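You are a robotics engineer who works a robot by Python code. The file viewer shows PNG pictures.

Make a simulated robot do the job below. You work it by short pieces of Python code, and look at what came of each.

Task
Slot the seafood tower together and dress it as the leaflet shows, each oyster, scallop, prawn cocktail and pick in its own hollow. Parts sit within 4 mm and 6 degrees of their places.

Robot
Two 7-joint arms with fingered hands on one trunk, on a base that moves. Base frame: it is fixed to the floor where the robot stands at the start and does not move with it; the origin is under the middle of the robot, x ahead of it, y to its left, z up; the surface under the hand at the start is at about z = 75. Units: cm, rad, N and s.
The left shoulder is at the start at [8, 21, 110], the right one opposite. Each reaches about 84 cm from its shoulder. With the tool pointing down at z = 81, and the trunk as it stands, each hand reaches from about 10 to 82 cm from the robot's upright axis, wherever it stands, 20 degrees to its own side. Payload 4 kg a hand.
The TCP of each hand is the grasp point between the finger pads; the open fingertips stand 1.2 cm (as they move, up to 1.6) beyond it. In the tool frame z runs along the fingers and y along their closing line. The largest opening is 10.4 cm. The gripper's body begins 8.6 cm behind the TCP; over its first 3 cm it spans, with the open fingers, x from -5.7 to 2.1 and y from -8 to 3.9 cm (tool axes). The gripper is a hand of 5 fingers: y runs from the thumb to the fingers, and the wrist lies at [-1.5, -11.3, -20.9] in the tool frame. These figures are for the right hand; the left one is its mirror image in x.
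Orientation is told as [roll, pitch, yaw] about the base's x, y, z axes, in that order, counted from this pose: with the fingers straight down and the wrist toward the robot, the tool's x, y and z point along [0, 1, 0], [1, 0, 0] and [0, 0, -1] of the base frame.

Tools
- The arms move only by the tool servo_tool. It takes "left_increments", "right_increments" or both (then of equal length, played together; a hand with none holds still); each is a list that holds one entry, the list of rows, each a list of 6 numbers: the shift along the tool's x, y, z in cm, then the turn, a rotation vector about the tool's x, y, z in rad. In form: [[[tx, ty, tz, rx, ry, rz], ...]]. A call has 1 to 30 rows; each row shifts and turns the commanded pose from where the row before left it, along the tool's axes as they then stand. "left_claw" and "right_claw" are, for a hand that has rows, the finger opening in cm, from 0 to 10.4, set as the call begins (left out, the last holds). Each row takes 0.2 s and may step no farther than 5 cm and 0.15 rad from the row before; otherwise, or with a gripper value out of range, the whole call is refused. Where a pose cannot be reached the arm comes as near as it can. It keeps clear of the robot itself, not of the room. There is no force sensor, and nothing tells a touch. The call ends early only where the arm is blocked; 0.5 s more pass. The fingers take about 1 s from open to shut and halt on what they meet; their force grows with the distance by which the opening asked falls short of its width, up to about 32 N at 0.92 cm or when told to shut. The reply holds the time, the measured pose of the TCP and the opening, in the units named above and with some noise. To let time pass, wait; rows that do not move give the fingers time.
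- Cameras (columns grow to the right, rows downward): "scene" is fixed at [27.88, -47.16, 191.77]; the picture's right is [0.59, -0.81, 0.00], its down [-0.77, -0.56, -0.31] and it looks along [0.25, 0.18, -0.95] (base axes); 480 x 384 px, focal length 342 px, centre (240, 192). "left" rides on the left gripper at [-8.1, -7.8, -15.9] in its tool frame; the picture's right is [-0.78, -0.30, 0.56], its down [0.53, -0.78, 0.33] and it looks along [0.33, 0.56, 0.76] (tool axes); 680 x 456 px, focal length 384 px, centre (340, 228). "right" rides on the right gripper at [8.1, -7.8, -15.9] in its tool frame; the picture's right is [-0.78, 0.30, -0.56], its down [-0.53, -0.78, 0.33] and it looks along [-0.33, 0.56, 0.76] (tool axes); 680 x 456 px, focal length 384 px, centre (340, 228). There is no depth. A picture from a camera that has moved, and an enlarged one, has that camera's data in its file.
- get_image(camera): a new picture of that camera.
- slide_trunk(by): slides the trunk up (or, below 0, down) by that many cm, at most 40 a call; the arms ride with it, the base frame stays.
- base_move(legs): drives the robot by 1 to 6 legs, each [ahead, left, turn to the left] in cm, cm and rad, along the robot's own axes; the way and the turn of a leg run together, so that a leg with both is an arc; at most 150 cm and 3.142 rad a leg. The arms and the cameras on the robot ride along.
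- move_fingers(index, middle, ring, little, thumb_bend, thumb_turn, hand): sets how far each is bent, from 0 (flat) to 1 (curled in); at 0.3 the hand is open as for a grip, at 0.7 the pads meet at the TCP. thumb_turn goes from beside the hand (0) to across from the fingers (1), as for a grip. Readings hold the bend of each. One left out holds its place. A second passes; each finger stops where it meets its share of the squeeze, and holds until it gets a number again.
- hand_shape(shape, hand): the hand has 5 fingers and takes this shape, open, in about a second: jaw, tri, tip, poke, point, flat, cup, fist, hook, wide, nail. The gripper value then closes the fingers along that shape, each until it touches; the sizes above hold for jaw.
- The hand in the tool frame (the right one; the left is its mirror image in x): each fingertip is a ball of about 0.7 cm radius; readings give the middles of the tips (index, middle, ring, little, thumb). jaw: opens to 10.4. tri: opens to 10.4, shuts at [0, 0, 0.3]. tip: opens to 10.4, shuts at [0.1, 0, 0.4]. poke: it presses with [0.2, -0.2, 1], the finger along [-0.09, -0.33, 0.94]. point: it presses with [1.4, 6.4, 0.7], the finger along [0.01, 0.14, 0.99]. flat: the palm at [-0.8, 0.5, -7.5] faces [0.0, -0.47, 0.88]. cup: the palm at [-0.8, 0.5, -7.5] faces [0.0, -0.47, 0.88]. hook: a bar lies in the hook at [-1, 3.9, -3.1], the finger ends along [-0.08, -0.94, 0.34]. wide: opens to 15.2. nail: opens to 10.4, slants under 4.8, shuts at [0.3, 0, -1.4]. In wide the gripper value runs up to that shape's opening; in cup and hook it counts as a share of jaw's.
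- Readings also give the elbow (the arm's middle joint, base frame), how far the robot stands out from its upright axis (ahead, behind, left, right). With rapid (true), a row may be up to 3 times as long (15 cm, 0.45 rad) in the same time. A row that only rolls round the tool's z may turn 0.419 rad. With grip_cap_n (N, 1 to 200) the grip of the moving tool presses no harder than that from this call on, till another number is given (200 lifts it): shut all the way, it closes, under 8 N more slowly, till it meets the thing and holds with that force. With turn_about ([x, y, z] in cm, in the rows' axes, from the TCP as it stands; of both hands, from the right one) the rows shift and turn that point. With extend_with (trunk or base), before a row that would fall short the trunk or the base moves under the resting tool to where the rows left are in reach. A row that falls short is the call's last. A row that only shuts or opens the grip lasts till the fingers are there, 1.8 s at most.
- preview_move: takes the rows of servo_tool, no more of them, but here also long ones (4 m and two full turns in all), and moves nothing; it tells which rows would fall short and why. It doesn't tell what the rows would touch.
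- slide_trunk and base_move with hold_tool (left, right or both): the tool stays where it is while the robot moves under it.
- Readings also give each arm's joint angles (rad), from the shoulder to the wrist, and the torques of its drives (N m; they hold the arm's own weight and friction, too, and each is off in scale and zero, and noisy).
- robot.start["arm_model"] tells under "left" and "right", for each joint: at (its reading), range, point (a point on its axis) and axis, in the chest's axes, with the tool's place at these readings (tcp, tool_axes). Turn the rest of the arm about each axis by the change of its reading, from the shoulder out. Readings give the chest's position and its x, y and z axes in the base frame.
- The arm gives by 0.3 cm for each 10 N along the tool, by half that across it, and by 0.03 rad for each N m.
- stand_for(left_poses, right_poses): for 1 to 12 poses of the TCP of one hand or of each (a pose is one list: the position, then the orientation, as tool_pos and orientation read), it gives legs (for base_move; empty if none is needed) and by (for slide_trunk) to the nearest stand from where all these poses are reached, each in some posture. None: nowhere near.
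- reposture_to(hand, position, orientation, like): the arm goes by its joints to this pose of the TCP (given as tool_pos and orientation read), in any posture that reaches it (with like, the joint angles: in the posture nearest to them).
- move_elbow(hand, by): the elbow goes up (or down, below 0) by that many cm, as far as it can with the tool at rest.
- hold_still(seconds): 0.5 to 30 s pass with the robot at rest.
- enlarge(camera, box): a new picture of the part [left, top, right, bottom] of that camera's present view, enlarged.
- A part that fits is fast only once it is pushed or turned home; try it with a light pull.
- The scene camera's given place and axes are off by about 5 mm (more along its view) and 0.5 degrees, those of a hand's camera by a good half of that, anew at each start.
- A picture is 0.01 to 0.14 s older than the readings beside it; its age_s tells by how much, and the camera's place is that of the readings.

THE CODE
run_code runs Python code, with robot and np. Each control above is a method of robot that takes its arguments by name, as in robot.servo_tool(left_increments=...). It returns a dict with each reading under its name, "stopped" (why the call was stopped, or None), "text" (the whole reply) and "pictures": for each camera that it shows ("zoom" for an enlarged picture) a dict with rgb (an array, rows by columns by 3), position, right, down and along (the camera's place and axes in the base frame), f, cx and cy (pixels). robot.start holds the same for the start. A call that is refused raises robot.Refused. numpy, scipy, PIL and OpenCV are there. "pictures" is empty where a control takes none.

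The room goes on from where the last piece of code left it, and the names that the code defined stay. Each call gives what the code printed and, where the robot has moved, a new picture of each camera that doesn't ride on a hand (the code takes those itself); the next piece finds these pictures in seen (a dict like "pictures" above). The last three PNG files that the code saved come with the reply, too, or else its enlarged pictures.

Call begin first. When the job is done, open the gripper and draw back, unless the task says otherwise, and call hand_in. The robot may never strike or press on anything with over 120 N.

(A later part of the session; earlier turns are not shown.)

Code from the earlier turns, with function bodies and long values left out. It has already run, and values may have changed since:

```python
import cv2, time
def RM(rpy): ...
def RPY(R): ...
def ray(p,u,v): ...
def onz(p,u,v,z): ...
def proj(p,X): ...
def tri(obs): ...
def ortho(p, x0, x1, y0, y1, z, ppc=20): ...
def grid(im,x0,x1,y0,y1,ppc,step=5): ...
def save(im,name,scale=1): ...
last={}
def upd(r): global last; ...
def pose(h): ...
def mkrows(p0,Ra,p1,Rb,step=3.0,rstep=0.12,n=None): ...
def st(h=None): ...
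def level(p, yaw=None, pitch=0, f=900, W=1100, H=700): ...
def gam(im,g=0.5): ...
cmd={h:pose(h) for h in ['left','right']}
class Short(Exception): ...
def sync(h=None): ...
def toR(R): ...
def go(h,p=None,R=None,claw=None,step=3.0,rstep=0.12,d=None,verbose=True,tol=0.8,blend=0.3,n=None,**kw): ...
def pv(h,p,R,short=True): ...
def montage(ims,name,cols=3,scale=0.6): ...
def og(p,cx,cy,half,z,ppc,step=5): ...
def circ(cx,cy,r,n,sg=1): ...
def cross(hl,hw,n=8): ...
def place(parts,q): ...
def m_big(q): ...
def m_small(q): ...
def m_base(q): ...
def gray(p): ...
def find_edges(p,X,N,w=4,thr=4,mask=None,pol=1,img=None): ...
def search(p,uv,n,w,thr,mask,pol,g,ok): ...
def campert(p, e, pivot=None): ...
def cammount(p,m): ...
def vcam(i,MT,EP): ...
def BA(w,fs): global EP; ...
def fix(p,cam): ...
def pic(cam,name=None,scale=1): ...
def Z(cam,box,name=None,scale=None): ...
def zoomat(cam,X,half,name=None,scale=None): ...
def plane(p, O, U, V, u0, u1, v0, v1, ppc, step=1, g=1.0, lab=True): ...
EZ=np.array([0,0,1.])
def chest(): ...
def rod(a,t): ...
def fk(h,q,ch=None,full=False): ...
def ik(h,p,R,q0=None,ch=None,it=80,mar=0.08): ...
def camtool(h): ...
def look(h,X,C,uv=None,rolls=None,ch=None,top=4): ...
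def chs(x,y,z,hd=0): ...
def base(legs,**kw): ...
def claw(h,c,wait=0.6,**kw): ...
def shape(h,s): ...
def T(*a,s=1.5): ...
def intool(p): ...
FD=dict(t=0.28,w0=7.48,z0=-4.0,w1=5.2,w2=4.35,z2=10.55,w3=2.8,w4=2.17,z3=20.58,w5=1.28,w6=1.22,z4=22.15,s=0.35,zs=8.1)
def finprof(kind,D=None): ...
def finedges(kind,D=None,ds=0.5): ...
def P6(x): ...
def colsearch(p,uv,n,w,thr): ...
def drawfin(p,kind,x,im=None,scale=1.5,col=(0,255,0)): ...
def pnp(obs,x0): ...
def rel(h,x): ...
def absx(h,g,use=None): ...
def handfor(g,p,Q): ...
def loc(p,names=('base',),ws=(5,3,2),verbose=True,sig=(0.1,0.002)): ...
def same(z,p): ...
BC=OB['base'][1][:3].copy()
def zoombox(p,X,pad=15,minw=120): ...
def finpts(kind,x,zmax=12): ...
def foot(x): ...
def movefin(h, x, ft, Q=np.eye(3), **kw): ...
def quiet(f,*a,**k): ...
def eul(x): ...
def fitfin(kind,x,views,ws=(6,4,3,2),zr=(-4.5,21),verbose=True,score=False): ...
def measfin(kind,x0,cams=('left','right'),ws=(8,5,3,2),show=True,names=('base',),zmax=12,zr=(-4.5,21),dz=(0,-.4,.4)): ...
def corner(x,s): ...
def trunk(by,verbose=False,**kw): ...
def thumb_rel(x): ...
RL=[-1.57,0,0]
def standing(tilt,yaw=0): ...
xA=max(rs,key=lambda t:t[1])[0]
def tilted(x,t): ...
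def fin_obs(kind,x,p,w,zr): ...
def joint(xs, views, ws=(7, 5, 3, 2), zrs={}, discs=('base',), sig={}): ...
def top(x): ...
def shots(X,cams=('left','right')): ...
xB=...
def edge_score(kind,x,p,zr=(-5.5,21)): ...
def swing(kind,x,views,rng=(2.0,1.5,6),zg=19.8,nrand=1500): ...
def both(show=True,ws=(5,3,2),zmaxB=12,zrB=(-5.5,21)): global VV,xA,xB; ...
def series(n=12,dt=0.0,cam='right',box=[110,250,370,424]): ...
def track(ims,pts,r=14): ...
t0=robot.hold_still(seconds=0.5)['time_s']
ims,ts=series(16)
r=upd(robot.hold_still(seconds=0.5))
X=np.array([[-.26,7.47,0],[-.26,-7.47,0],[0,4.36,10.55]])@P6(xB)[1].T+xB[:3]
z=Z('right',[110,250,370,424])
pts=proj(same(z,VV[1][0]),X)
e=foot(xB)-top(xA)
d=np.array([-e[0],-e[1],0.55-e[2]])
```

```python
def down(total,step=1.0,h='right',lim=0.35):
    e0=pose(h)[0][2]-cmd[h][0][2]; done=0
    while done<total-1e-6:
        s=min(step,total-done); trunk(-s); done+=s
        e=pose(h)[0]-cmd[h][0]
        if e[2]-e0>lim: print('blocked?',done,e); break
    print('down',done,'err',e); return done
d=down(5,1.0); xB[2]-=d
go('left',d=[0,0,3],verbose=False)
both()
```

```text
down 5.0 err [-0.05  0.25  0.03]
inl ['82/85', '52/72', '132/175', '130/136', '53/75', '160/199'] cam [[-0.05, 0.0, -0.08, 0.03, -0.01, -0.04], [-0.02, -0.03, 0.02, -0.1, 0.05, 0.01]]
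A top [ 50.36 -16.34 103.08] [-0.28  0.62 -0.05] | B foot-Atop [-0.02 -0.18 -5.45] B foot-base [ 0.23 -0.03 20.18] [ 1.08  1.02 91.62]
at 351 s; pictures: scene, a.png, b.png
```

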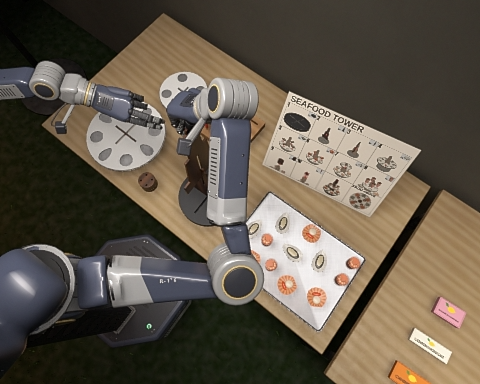

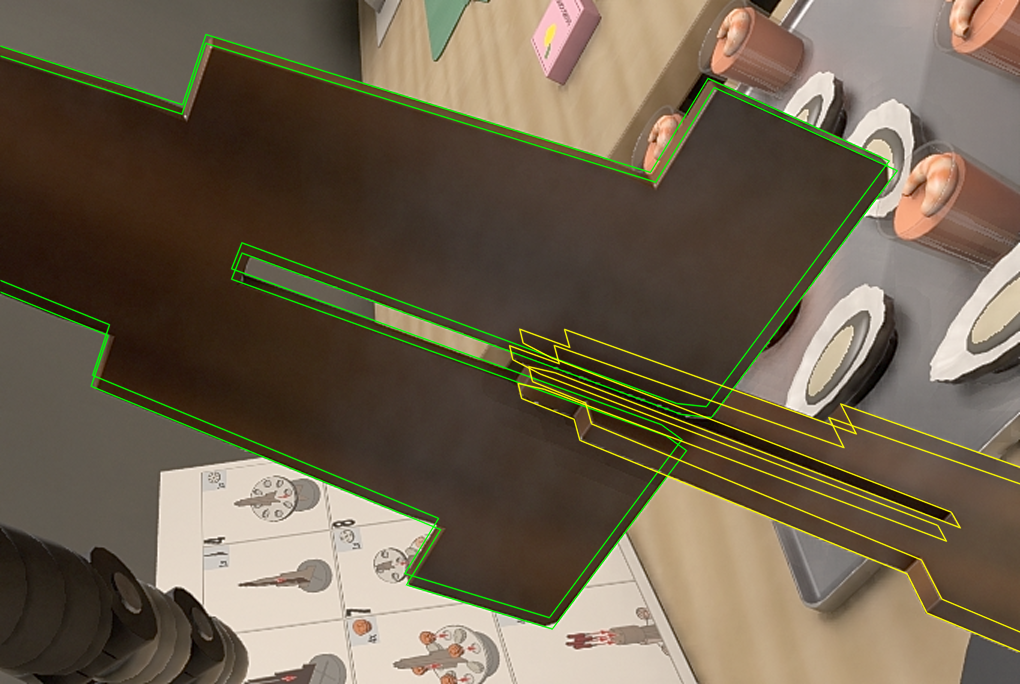

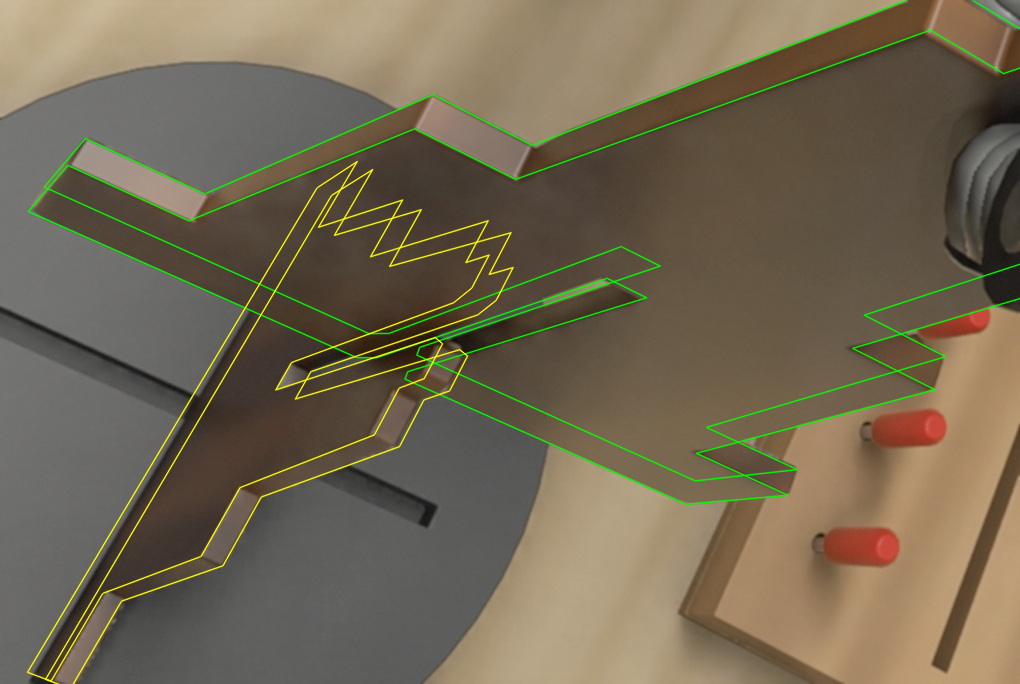

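```python
def gp(x,z=19.8): t,Q=P6(x); return t+Q@[0,0,z]
e=gp(xB)-BC; print(e)
d=np.array([-e[0],-e[1],0]); go('right',d=d,n=4)
xB=np.r_[BC[0],BC[1],xB[2],0,0,np.pi/2]; xA=standing(0)
d=down(7,1.4); xB[2]-=d
go('left',d=[0,0,3],verbose=False); upd(robot.hold_still(seconds=0.5))
both(ws=(8,5,3,2)); print(gp(xB)-BC)
```

```text
[ 0.68  0.42 44.95]
right at [ 50.03 -16.55 122.24] err [-0.04  0.17 -0.03] rerr [ 0.17  0.06 -0.02] open 0.0
down 7.0 err [-0.12  0.26 -0.14]
inl ['97/99', '91/111', '119/186', '123/125', '75/117', '165/200'] cam [[0.1, -0.02, 0.24, 0.03, -0.12, 0.12], [0.02, 0.05, 0.03, -0.11, 0.0, -0.1]]
A top [ 50.08 -16.29 103.1 ] [-0.39 -0.07  0.06] | B foot-Atop [ -0.03  -0.52 -12.51] B foot-base [-0.05 -0.32 13.14] [-0.01  0.9  92.76]
[-0.08  0.07 37.91]
at 362 s; pictures: scene, a.png, b.png
```

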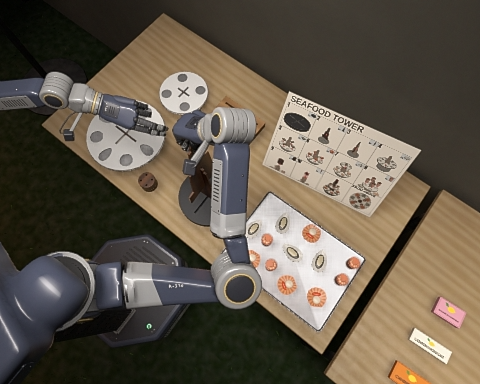

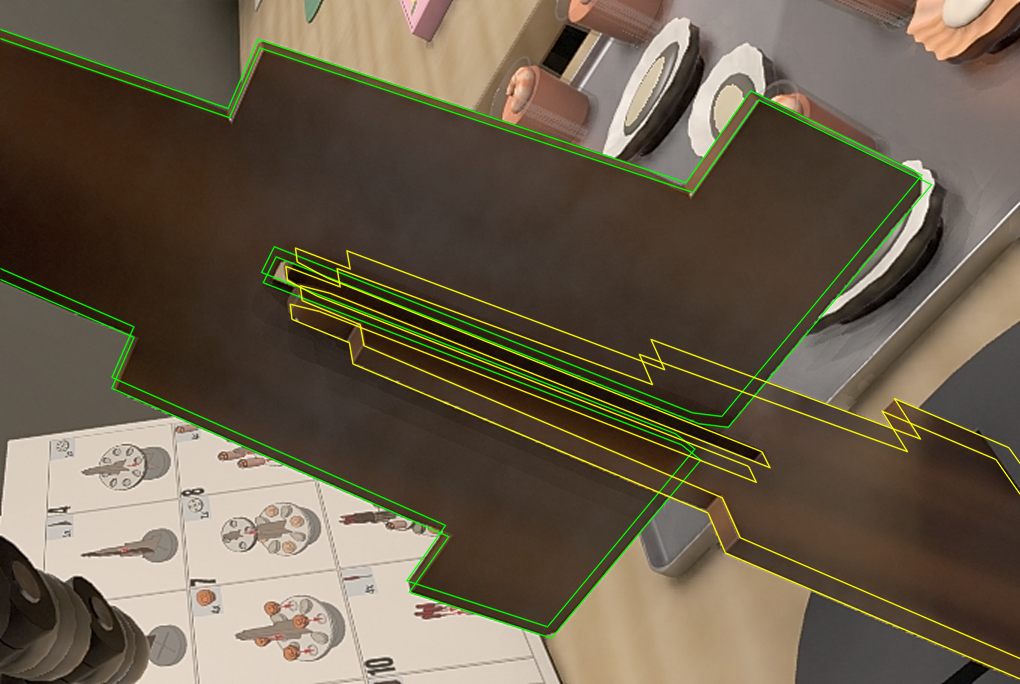

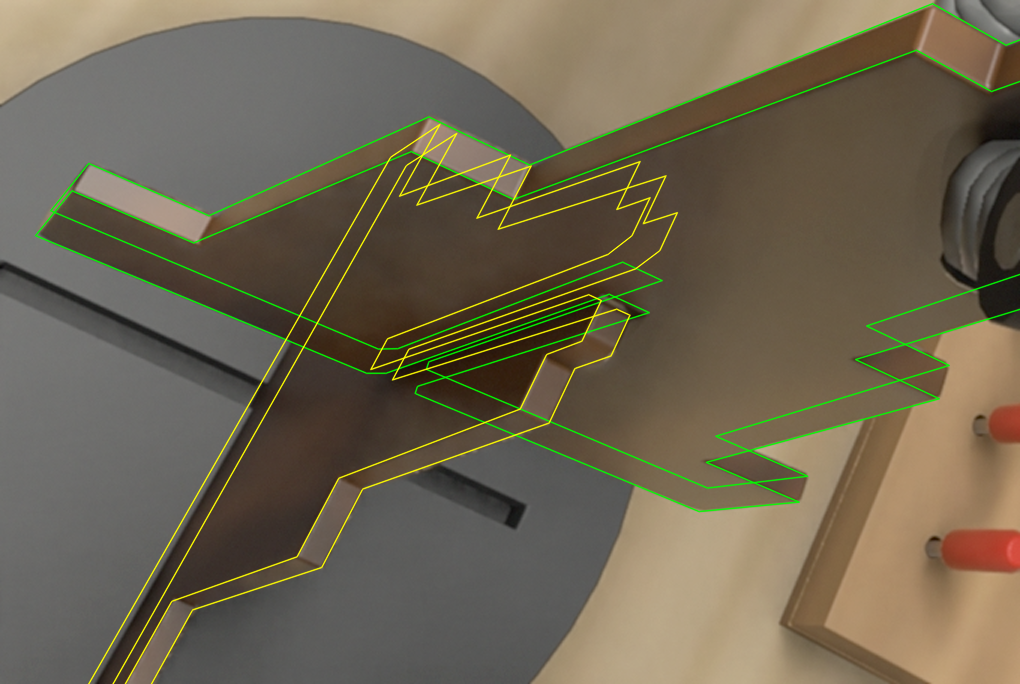

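```python
p,R=cmd['right']
go('right',d=[0.05,0.07,0],R=rod(EZ,np.radians(-1.8))@rod(np.array([1.,0,0]),np.radians(0.8))@R,n=3)
upd(robot.hold_still(seconds=0.5))
both(show=False); print(gp(xB,8.2)-top(xA))
d=down(1.6,0.4); xB[2]-=d
both(); print(gp(xB,8.2)-top(xA))
```

```text
right at [ 50.01 -16.29 115.34] err [-0.11  0.36  0.07] rerr [0.07 0.23 0.24] open 0.03
inl ['97/99', '95/111', '125/182', '108/120', '76/98', '163/197'] cam [[0.11, 0.0, 0.25, 0.01, -0.09, 0.1], [0.04, 0.03, 0.15, -0.19, -0.04, -0.07]]
A top [ 50.13 -16.29 103.1 ] [-0.42  0.03  0.03] | B foot-Atop [  0.13  -0.17 -12.51] B foot-base [ 0.15  0.03 13.13] [-0.42  0.32 89.26]
[ 0.04 -0.1   0.67]
down 1.6 err [-0.11  0.27 -0.04]
inl ['102/106', '20/49', '135/186', '108/116', '19/35', '162/198'] cam [[0.11, -0.03, 0.13, 0.01, 0.01, -0.05], [-0.03, 0.03, 0.11, -0.21, 0.01, 0.1]]
A top [ 50.21 -16.27 103.1 ] [-0.12  0.64 -0.87] | B foot-Atop [ -0.41  -0.17 -13.99] B foot-base [-0.31  0.05 11.65] [ 0.5   0.26 89.73]
[-0.3  -0.11 -0.81]
at 373 s; pictures: scene, a.png, b.png
```

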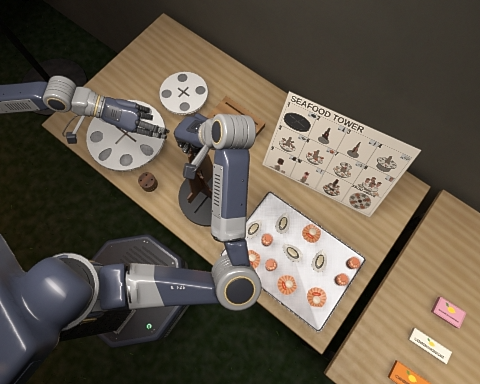

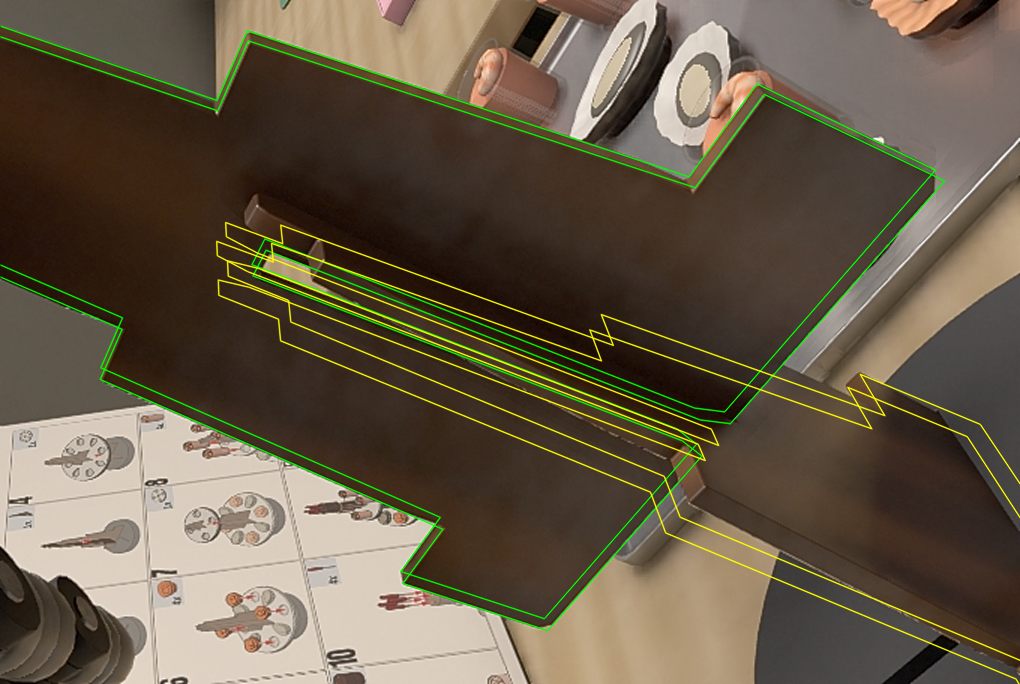

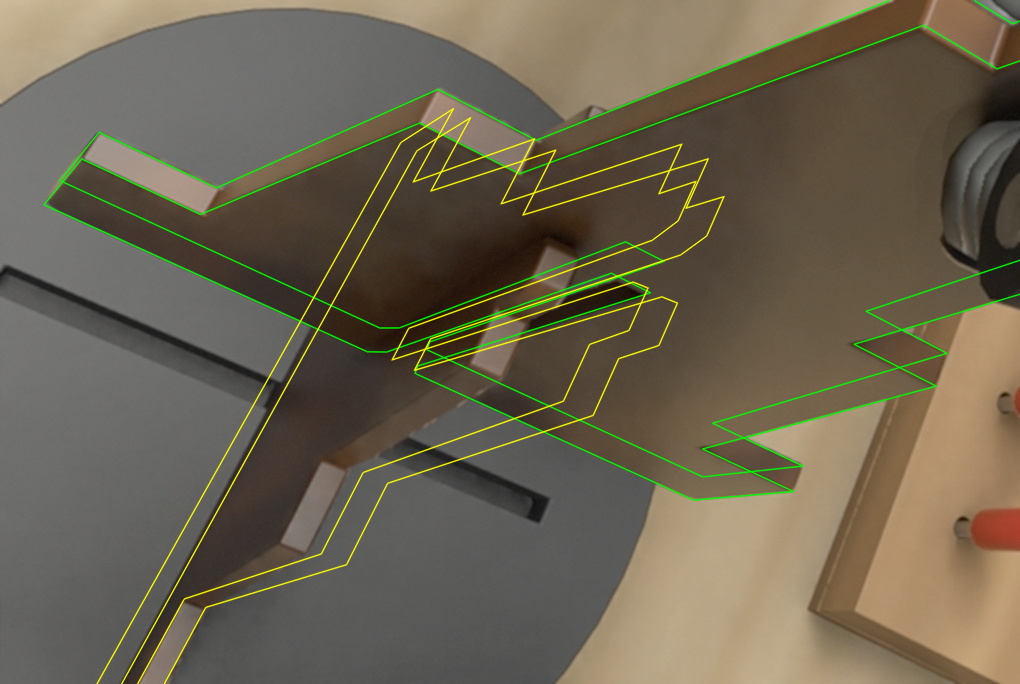

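```python
def findA(views):
    best=max(np.arange(-7,7,0.15),key=lambda t:sum(edge_score('A',standing(t),p,zr=(-3,22.5)) for p in views)); return standing(best)
xA=findA([v[0] for v in VV]); print(eul(xA))
both(); print('A slot end',gp(xA,8.1)-BC,'B foot',foot(xB)-BC)
```

```text
[ 0.   -3.25  0.  ]
inl ['104/107', '84/108', '128/187', '104/115', '71/106', '163/202'] cam [[0.08, -0.06, 0.14, 0.05, -0.02, 0.0], [-0.03, -0.0, 0.1, -0.17, 0.01, 0.01]]
A top [ 48.49 -16.35 103.07] [-0.24 -3.51 -0.06] | B foot-Atop [  1.27  -0.1  -13.98] B foot-base [-0.35  0.04 11.63] [ 0.57  0.17 89.62]
A slot end [-0.77  0.08 11.64] B foot [-0.35  0.04 11.63]
at 376 s; pictures: a.png, b.png
```

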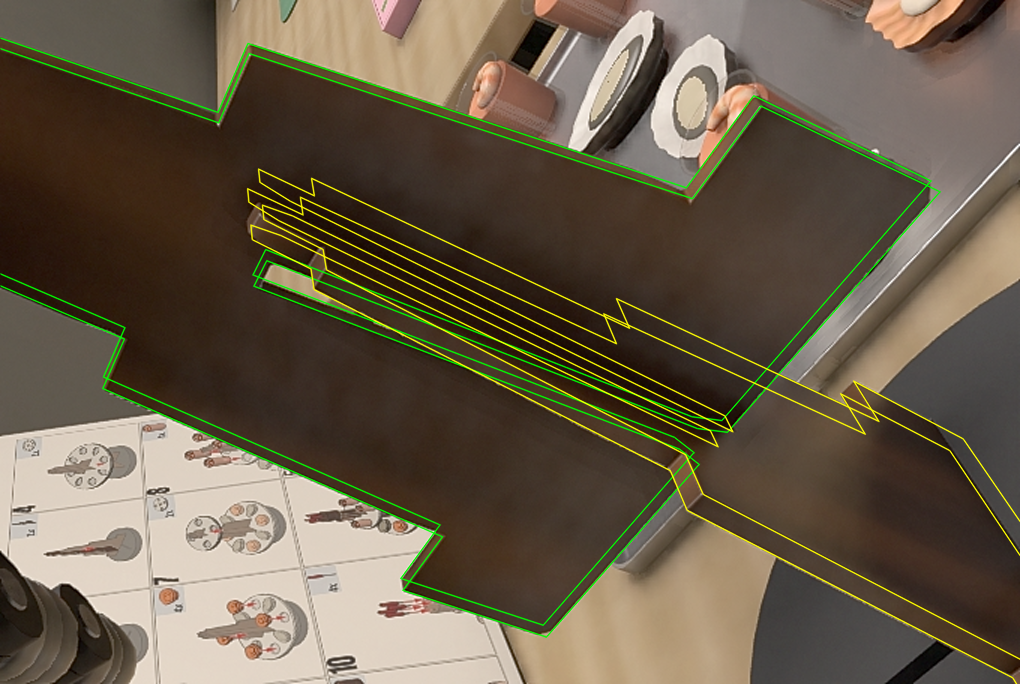

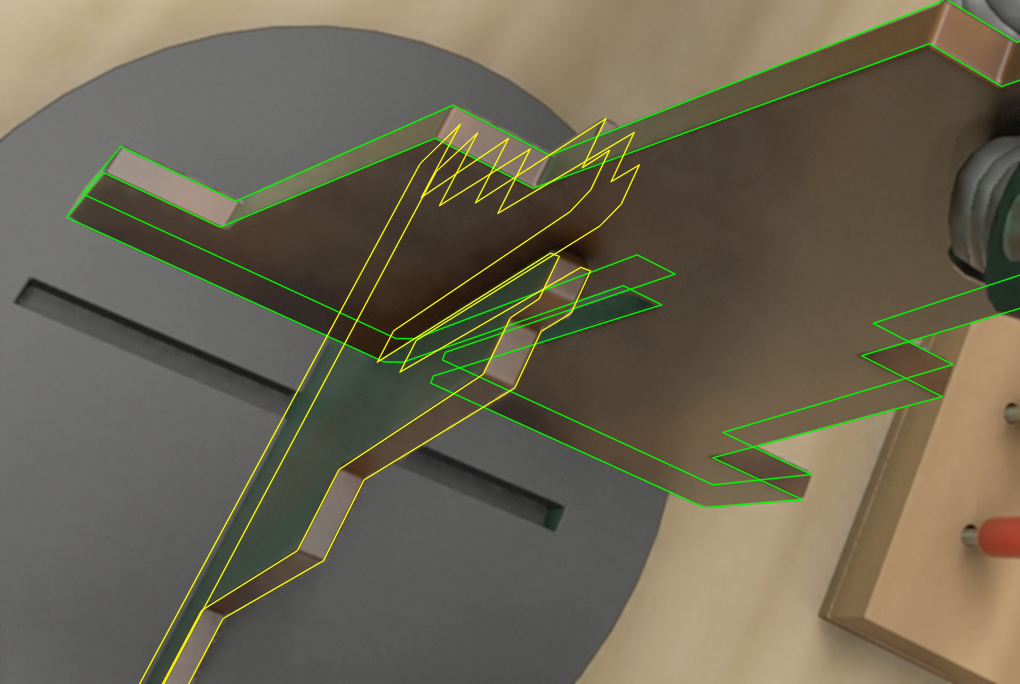

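```python
trunk(0.25); xB[2]+=.25
go('right',d=[-0.4,0,0],n=3); xB[0]-=.4; upd(robot.hold_still(seconds=0.5))
both(show=False); e=gp(xA,8.1)-foot(xB); print('slot end - foot',e)
if abs(e[0])<0.25:
    d=down(1.2,0.4); xB[2]-=d
    both(); print('slot end - foot',gp(xA,8.1)-foot(xB))
```

```text
right at [ 49.53 -16.45 114.18] err [-0.19  0.2   0.26] rerr [0.06 0.12 0.23] open 0.0
inl ['102/105', '93/106', '121/185', '111/117', '73/112', '160/199'] cam [[0.11, 0.01, 0.11, 0.11, -0.04, 0.02], [-0.05, 0.04, 0.12, -0.14, 0.01, 0.01]]
A top [ 48.36 -16.28 103.05] [-0.46 -3.79 -0.09] | B foot-Atop [  1.01  -0.16 -13.65] B foot-base [-0.74  0.06 11.94] [ 0.83  0.19 90.09]
slot end - foot [-0.08  0.04 -0.31]
down 1.2 err [-0.2   0.21  0.09]
inl ['104/109', '81/106', '119/184', '106/117', '73/123', '164/201'] cam [[0.02, 0.16, 0.13, 0.07, -0.12, -0.02], [0.08, 0.12, 0.15, -0.05, 0.03, 0.03]]
A top [ 48.34 -16.36 103.04] [-0.3  -3.86 -0.19] | B foot-Atop [  0.96  -0.04 -14.85] B foot-base [-0.81  0.09 10.73] [ 1.12 -0.07 91.17]
slot end - foot [-0.02 -0.03  0.89]
at 386 s; pictures: scene, a.png, b.png
```

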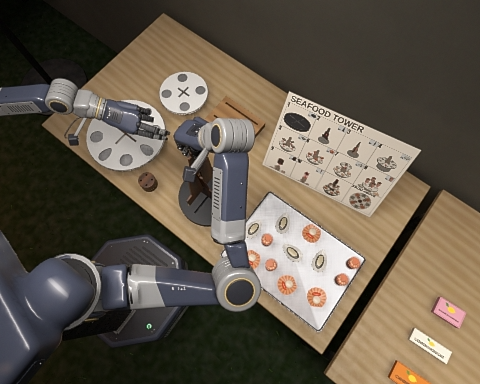

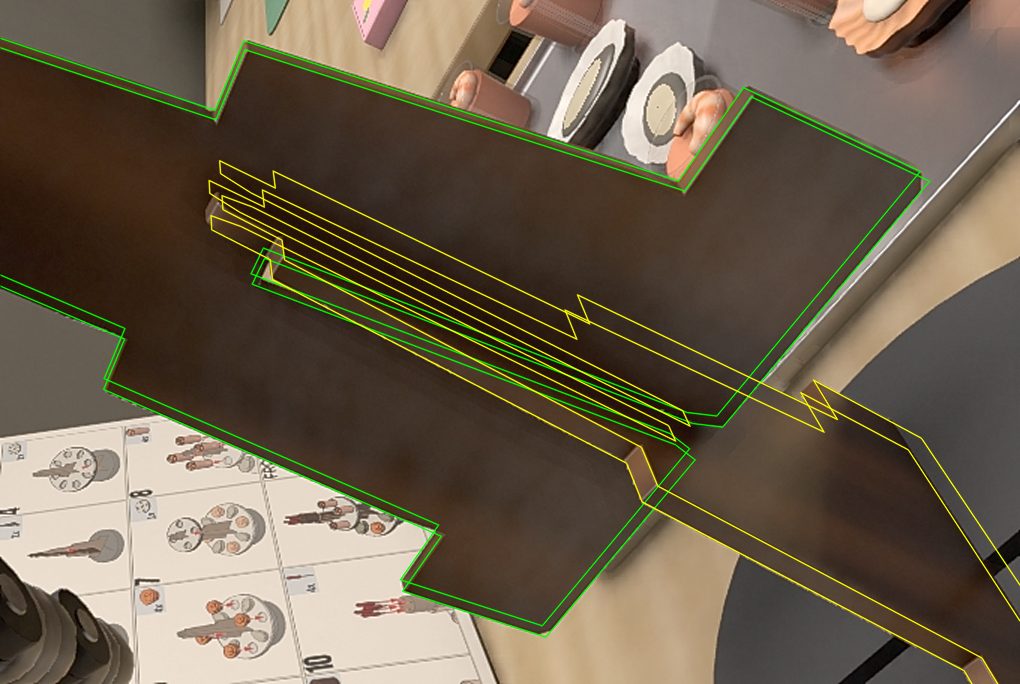

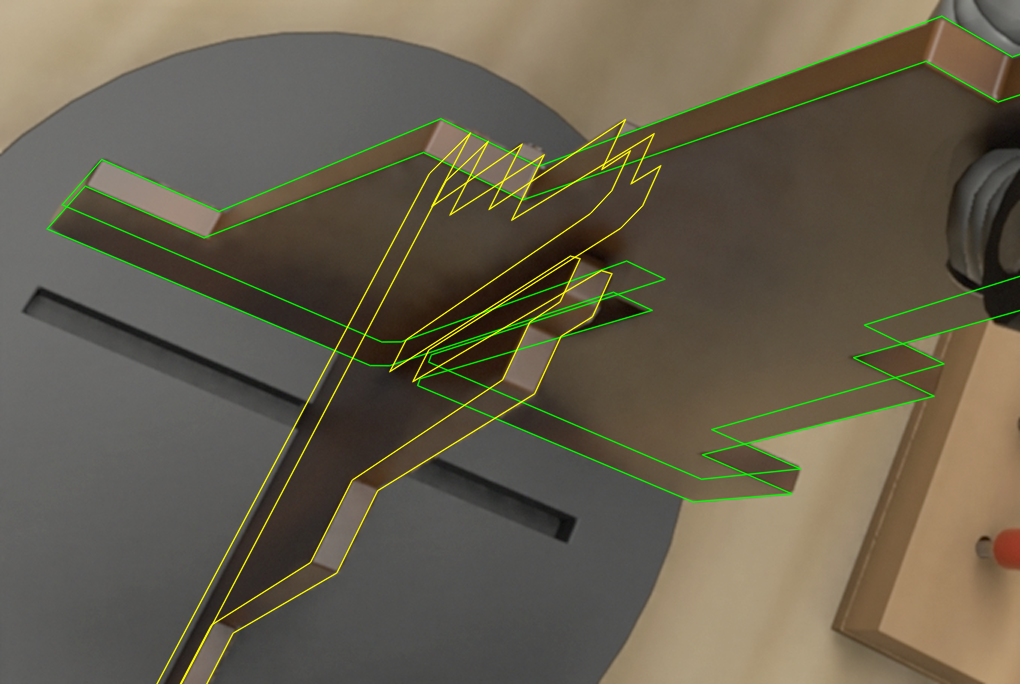

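```python
e=gp(xB)-BC; print(e)
d=down(1.0,0.5); xB[2]-=d
go('right',d=[-e[0]+0.1,-e[1],0],n=4)
d=down(4,1.0); xB[2]-=d
go('left',d=[0,0,4],verbose=False); upd(robot.hold_still(seconds=0.5))
xB=np.r_[BC[0],BC[1],xB[2],0,0,np.pi/2]; xA=standing(0)
both(ws=(8,5,3,2)); print(gp(xB)-BC)
```

```text
[-0.33  0.07 35.5 ]
down 1.0 err [-0.17  0.3   0.11]
right at [ 50.08 -16.5  111.9 ] err [-0.07  0.22  0.18] rerr [0.06 0.12 0.23] open 0.0
down 4.0 err [-0.2   0.24  0.15]
inl ['89/91', '65/90', '120/181', '110/117', '119/156', '160/191'] cam [[0.11, -0.05, -0.05, 0.05, -0.09, 0.04], [-0.01, -0.11, -0.03, -0.14, -0.04, 0.0]]
A top [ 50.31 -16.38 103.06] [-0.14  0.23  0.24] | B foot-Atop [ -0.12   0.05 -19.85] B foot-base [0.08 0.17 5.76] [-0.16 -0.44 91.52]
[ 0.01 -0.03 30.54]
at 398 s; pictures: scene, a.png, b.png
```

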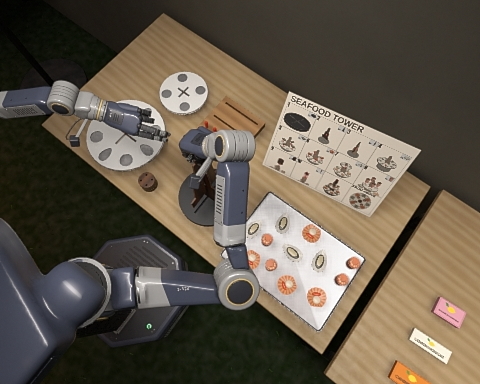

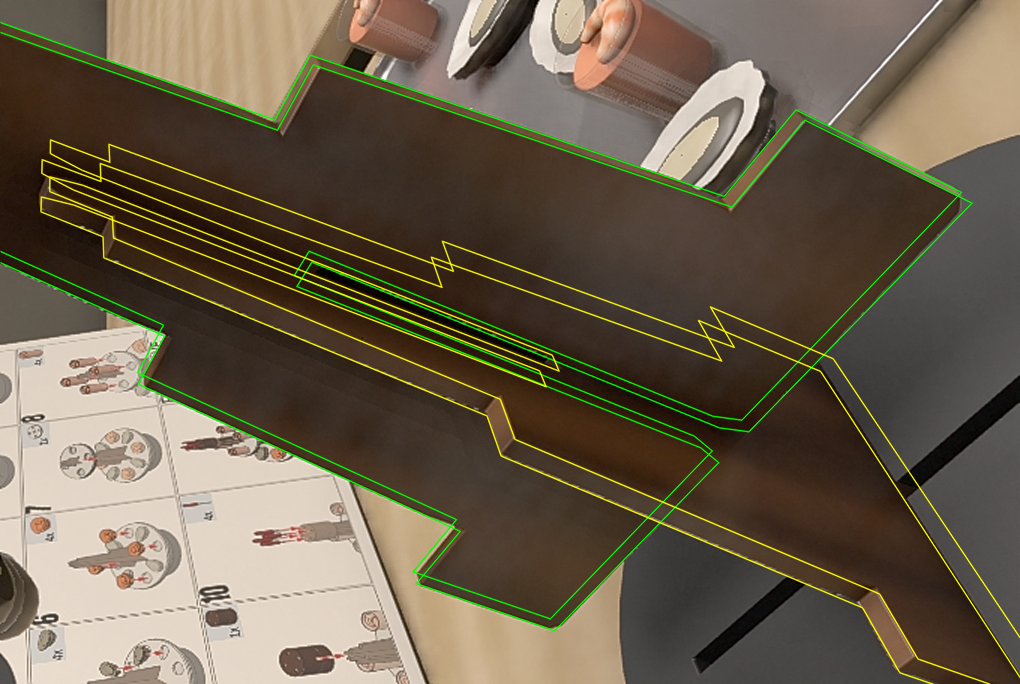

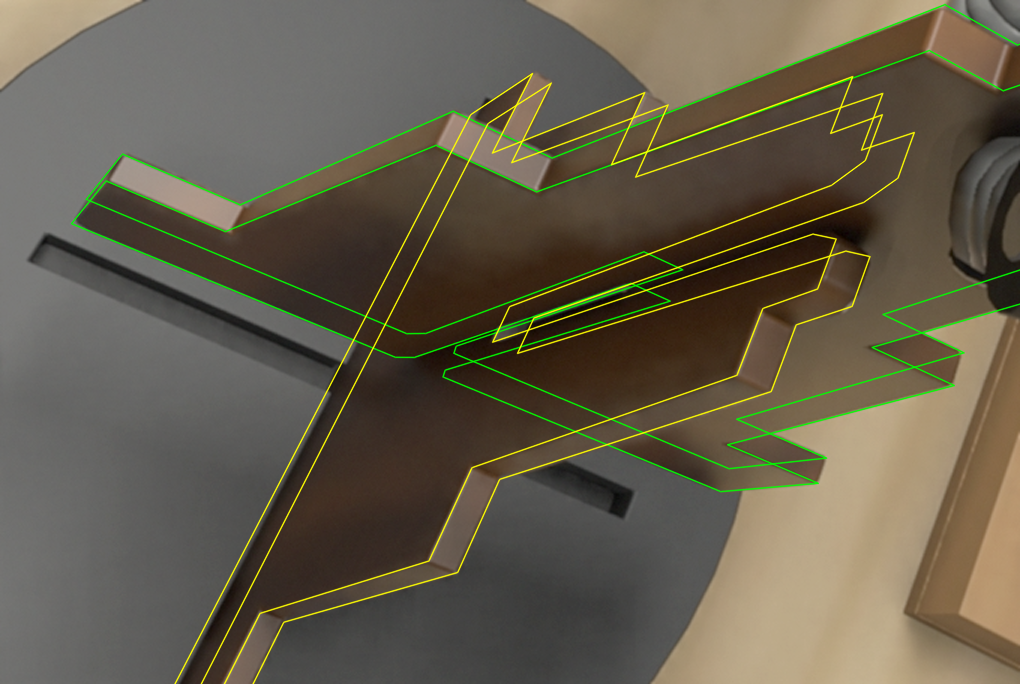

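```python
d=down(3.15,0.8); xB[2]-=d
both(show=False); print(gp(xB,15)-BC)
gB2=gp(xB,15)
go('left',[50.1,-2,100],RL,claw=8)
go('left',[gB2[0],-11,100],RL,step=2)
go('left',[gB2[0],gB2[1]+0.35,100],RL,step=1.2)
upd(robot.hold_still(seconds=0.5)); st(); print(last['left_fingertips'])
pl=pic('left','a.png',1.5); pr=zoomat('right',[50,-16.5,99],150,'b.png')
```

```text
down 3.15 err [-0.04  0.22  0.17]
inl ['80/95', '80/103', '167/208', '92/104', '99/134', '133/179'] cam [[0.04, 0.08, 0.13, 0.19, 0.01, 0.03], [-0.03, 0.17, 0.06, -0.13, 0.02, 0.02]]
A top [ 50.18 -16.37 103.11] [-0.23 -0.04  0.37] | B foot-Atop [ -0.02  -0.05 -23.  ] B foot-base [0.05 0.07 2.65] [ 0.07 -0.14 90.35]
[ 0.08  0.02 22.63]
left at [ 50.24  -1.94 100.15] err [0.14 0.06 0.15] rerr [ 0.    0.   -0.06] open 8.2
left at [ 50.21 -10.89  99.96] err [ 0.02  0.11 -0.04] rerr [ 0.    0.   -0.06] open 8.2
left at [ 50.32 -16.08  99.92] err [ 0.13  0.05 -0.08] rerr [ 0.    0.   -0.06] open 8.2
left pos [50.33, -16.07, 99.92] rpy [-1.57, 0.0, -0.001] open 8.2 q [0.436, 1.133, -1.864, 1.705, 2.26, 0.501, 0.44] elb [35.1, 34.42, 103.72]
right pos [50.08, -16.55, 104.71] rpy [0.001, -0.018, 1.545] open 0.13 q [0.801, 1.405, -1.004, 1.475, 1.862, -1.684, -0.808] elb [29.95, -43.24, 109.83]
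[[-0.87, 4.72, 0.39], [0.79, 4.71, 0.5], [2.48, -0.62, -5.61], [3.64, -0.85, -6.16], [0.06, -4.73, 0.31]]
at 415 s; pictures: scene, a.png, b.png
```

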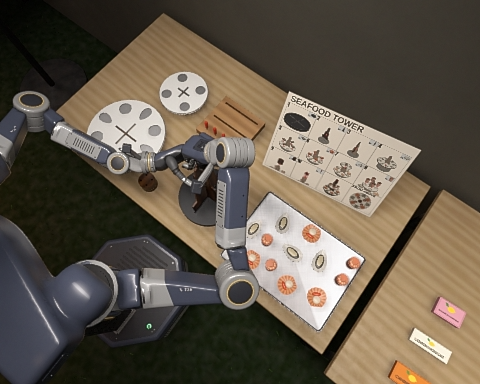

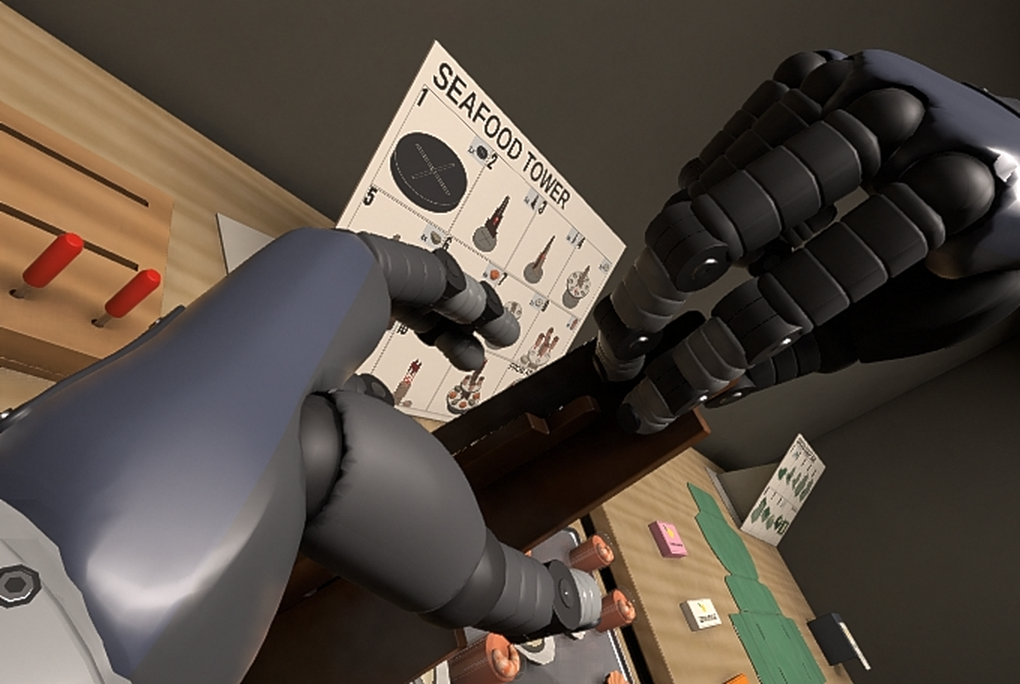

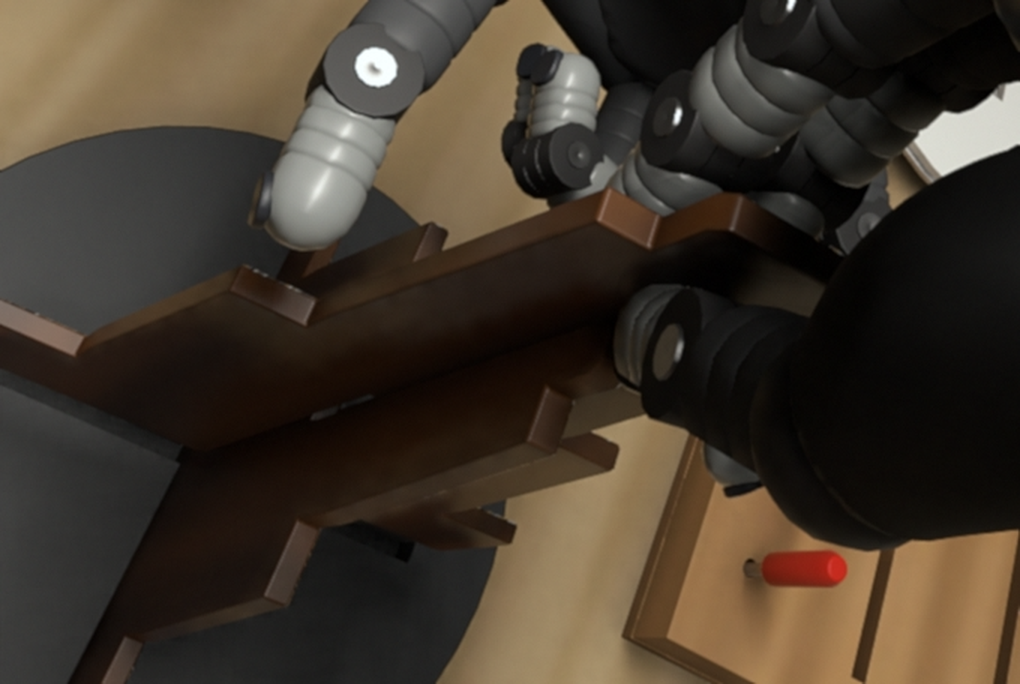

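```python
claw('left',6,grip_cap_n=7,wait=0.5)
claw('left',0,grip_cap_n=7,wait=1.0)
pl=zoomat('left',[50,-16.5,100],130); save(gam(pl['rgb'],.6),'a.png',1.5); pr=zoomat('right',[50,-16.5,99],150,'b.png')
```

```text
left open 5.89 [0.47, 0.47, 0.95, 0.96, 0.48, 1.0] [[-0.92, 3.73, 0.51], [0.91, 3.73, 0.42], [2.45, -0.68, -5.48], [3.71, -0.87, -6.05], [0.08, -3.83, 0.38]]
left open 4.61 [0.54, 0.53, 1.0, 1.0, 0.52, 1.0] [[-0.95, 2.72, 0.44], [0.77, 2.87, 0.42], [2.52, -0.67, -6.49], [3.62, -0.83, -6.94], [0.0, -3.41, 0.39]]
at 419 s; pictures: scene, a.png, b.png
```

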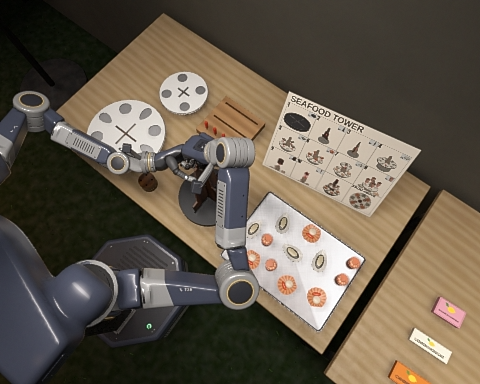

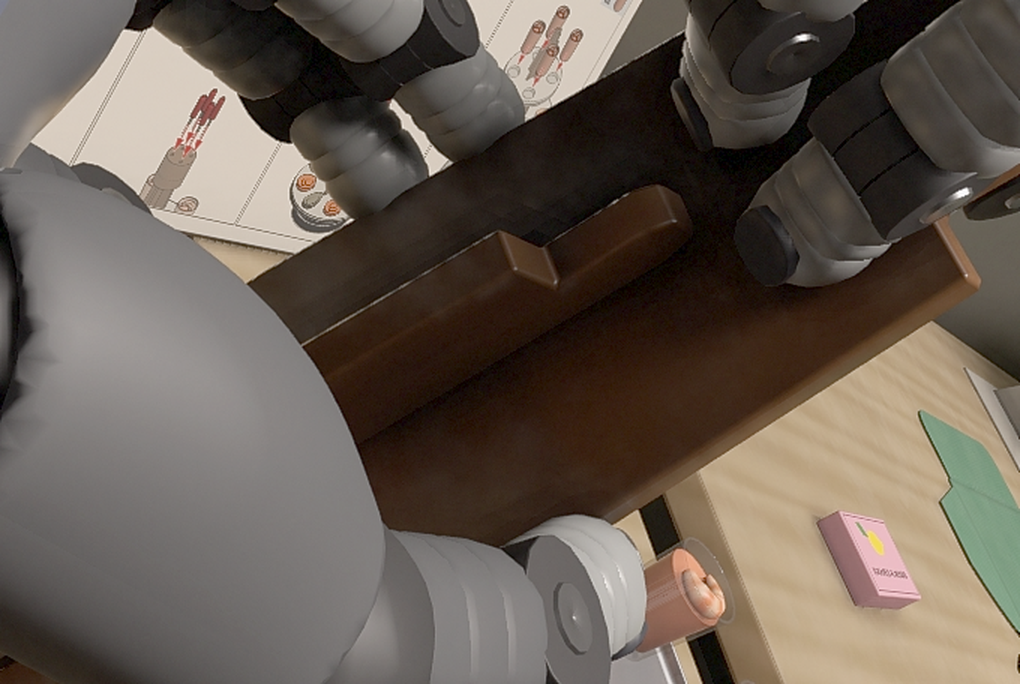

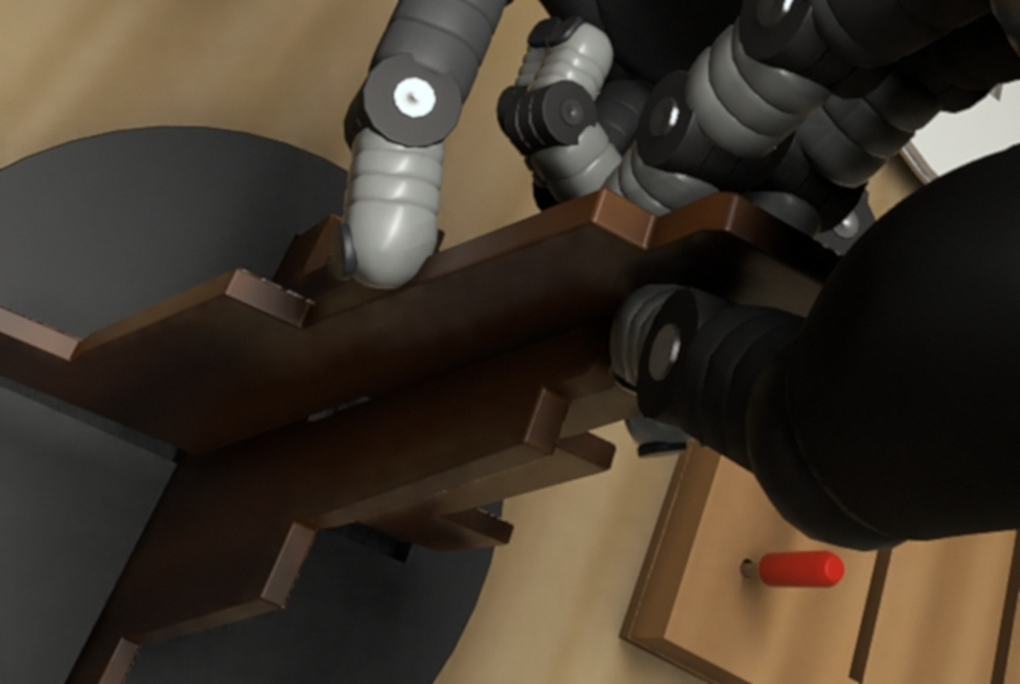

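```python
claw('right',1.0); claw('right',4)
go('right',d=[0,0,5],step=1.5)
go('right',d=[0,-9,1],step=2)
upd(robot.hold_still(seconds=0.5))
def measB(show=True,cams=('right',)):
    global xA,xB,VV
    V=shots(np.vstack([finpts('B',xB,12),finpts('A',xA,12)]),cams)
    xs,VV=joint({'A':xA,'B':xB},V,ws=(8,5,3,2),zrs={'A':(-3,14),'B':(-4.5,14)},sig={'A':[.1,.1,.1,.005,.02,.01],'B':[.2,.2,.5,.02,.02,.1]})
    xA,xB=xs['A'],xs['B']; print('B foot-base',foot(xB)-BC,eul(xB),'A',eul(xA))
    if show: save(drawfin(VV[0][0],'A',xA,drawfin(VV[0][0],'B',xB),col=(255,255,0)),'a.png')
measB(); print(last['left_fingertips'])
```

```text
right open 1.27 [0.66, 0.66, 0.95, 0.97, 0.65, 1.0] [[0.95, 1.16, 0.33], [-0.88, 1.16, 0.38], [-2.52, -0.63, -5.56], [-3.75, -0.72, -6.34], [-0.02, -1.3, 0.21]]
right open 4.07 [0.55, 0.55, 0.95, 0.96, 0.54, 1.0] [[0.94, 2.72, 0.36], [-0.89, 2.68, 0.43], [-2.52, -0.63, -5.56], [-3.55, -0.77, -6.19], [0.03, -2.79, 0.27]]
right at [ 50.   -16.53 109.7 ] err [-0.15  0.19  0.13] rerr [0.06 0.12 0.23] open 4.07
right at [ 50.12 -25.4  110.75] err [0.02 0.26 0.14] rerr [0.04 0.08 0.16] open 4.07
inl ['91/123', '81/98', '53/77'] cam [[-0.02, 0.11, 0.02, 0.08, -0.06, -0.11]]
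B foot-base [ 0.05 -0.19  2.28] [ 2.99  2.43 95.03] A [0.03 2.15 1.55]
[[-0.84, 0.72, 0.34], [0.89, 0.68, 0.38], [2.52, -0.44, -6.6], [3.74, -0.46, -7.02], [-0.07, -1.13, 0.23]]
at 426 s; pictures: scene, a.png
```

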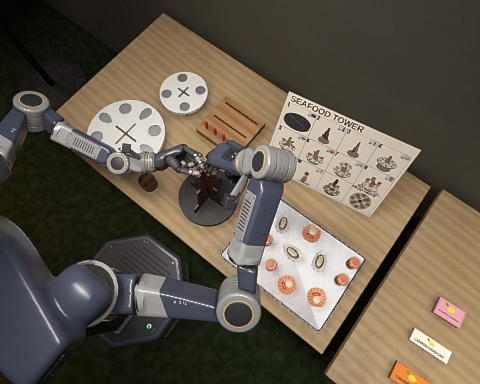

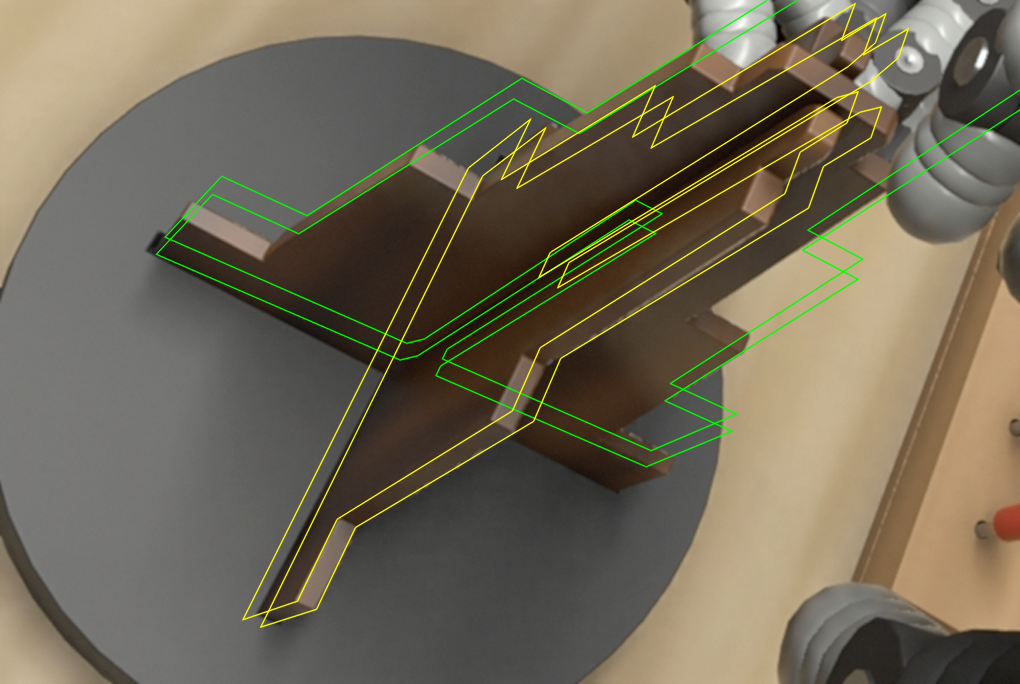

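```python
def Bpose(dz,yaw): return np.r_[BC+[0,0,dz-FD['z0']],0,0,np.pi/2+np.radians(yaw)]
def findB(views):
    b=max([(dz,y) for dz in np.arange(-1.7,2.8,0.15) for y in np.arange(-6,6.1,0.75)],key=lambda t:sum(edge_score('B',Bpose(*t),p,zr=(-3,22.5)) for p in views)); print(b); return Bpose(*b)
xB=findB([VV[0][0]]); xA=findA([VV[0][0]])
measB()
```

```text
(np.float64(-1.4000000000000001), np.float64(5.25))
inl ['91/125', '88/106', '102/120'] cam [[0.03, 0.18, -0.03, 0.03, -0.01, -0.15]]
B foot-base [-0.17 -0.49 -0.6 ] [ 0.67 -0.56 92.06] A [0.26 2.01 1.52]
at 426 s; pictures: a.png
```

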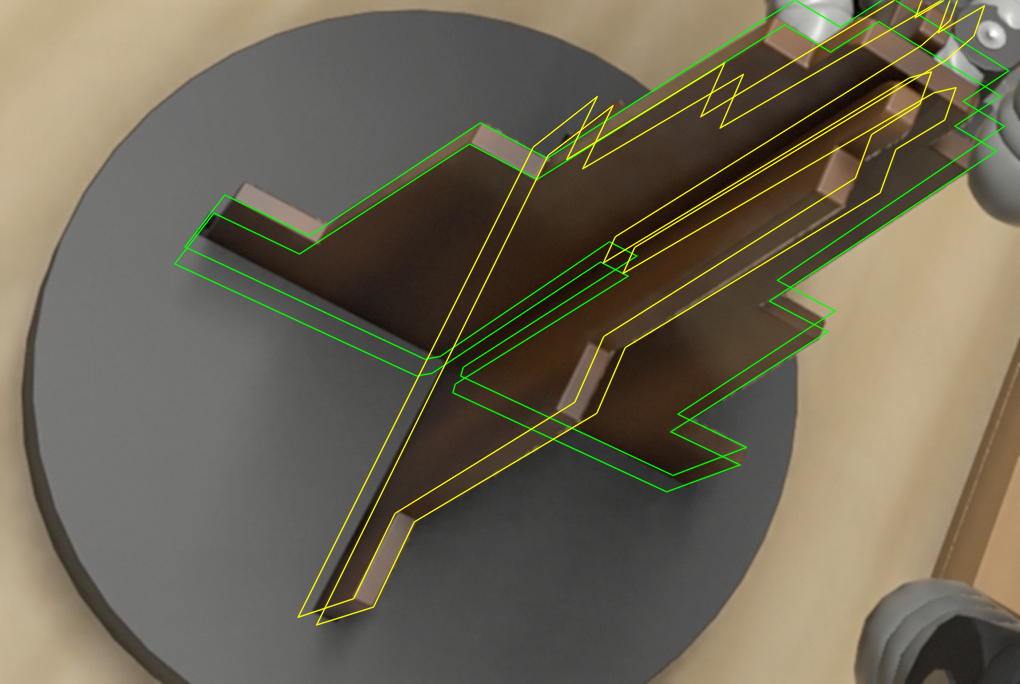

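```python
claw('left',1.6)
go('left',d=[0,4,0],step=1)
go('left',[50,-2,101],RL,claw=8)
go('left',[52,4,101],[0.22,-0.35,-1.42])
upd(robot.hold_still(seconds=0.5))
xA=standing(0);xB=Bpose(-0.5,0)
V=shots(np.vstack([finpts('B',xB,25),finpts('A',xA,25)]))
save(gam(V[0][1][0]['rgb'],.7),'a.png',1.5);save(gam(V[1][1][0]['rgb'],.7),'b.png',1.5)
```

```text
left open 1.51 [0.69, 0.69, 1.0, 1.0, 0.63, 1.0] [[-0.85, 0.99, 0.35], [0.88, 1.06, 0.23], [2.52, -0.44, -6.6], [3.74, -0.46, -7.02], [-0.04, -1.41, 0.21]]
left at [ 50.16 -12.07 100.01] err [-0.07  0.04  0.03] rerr [ 0.    0.06 -0.04] open 1.63
left at [ 49.97  -1.63 100.84] err [-0.03  0.37 -0.16] rerr [-0.06 -0.06 -0.06] open 7.94
left at [ 52.03   4.26 101.11] err [0.03 0.26 0.11] rerr [-0.18  0.03  0.21] open 7.94
at 435 s; pictures: scene, a.png, b.png
```

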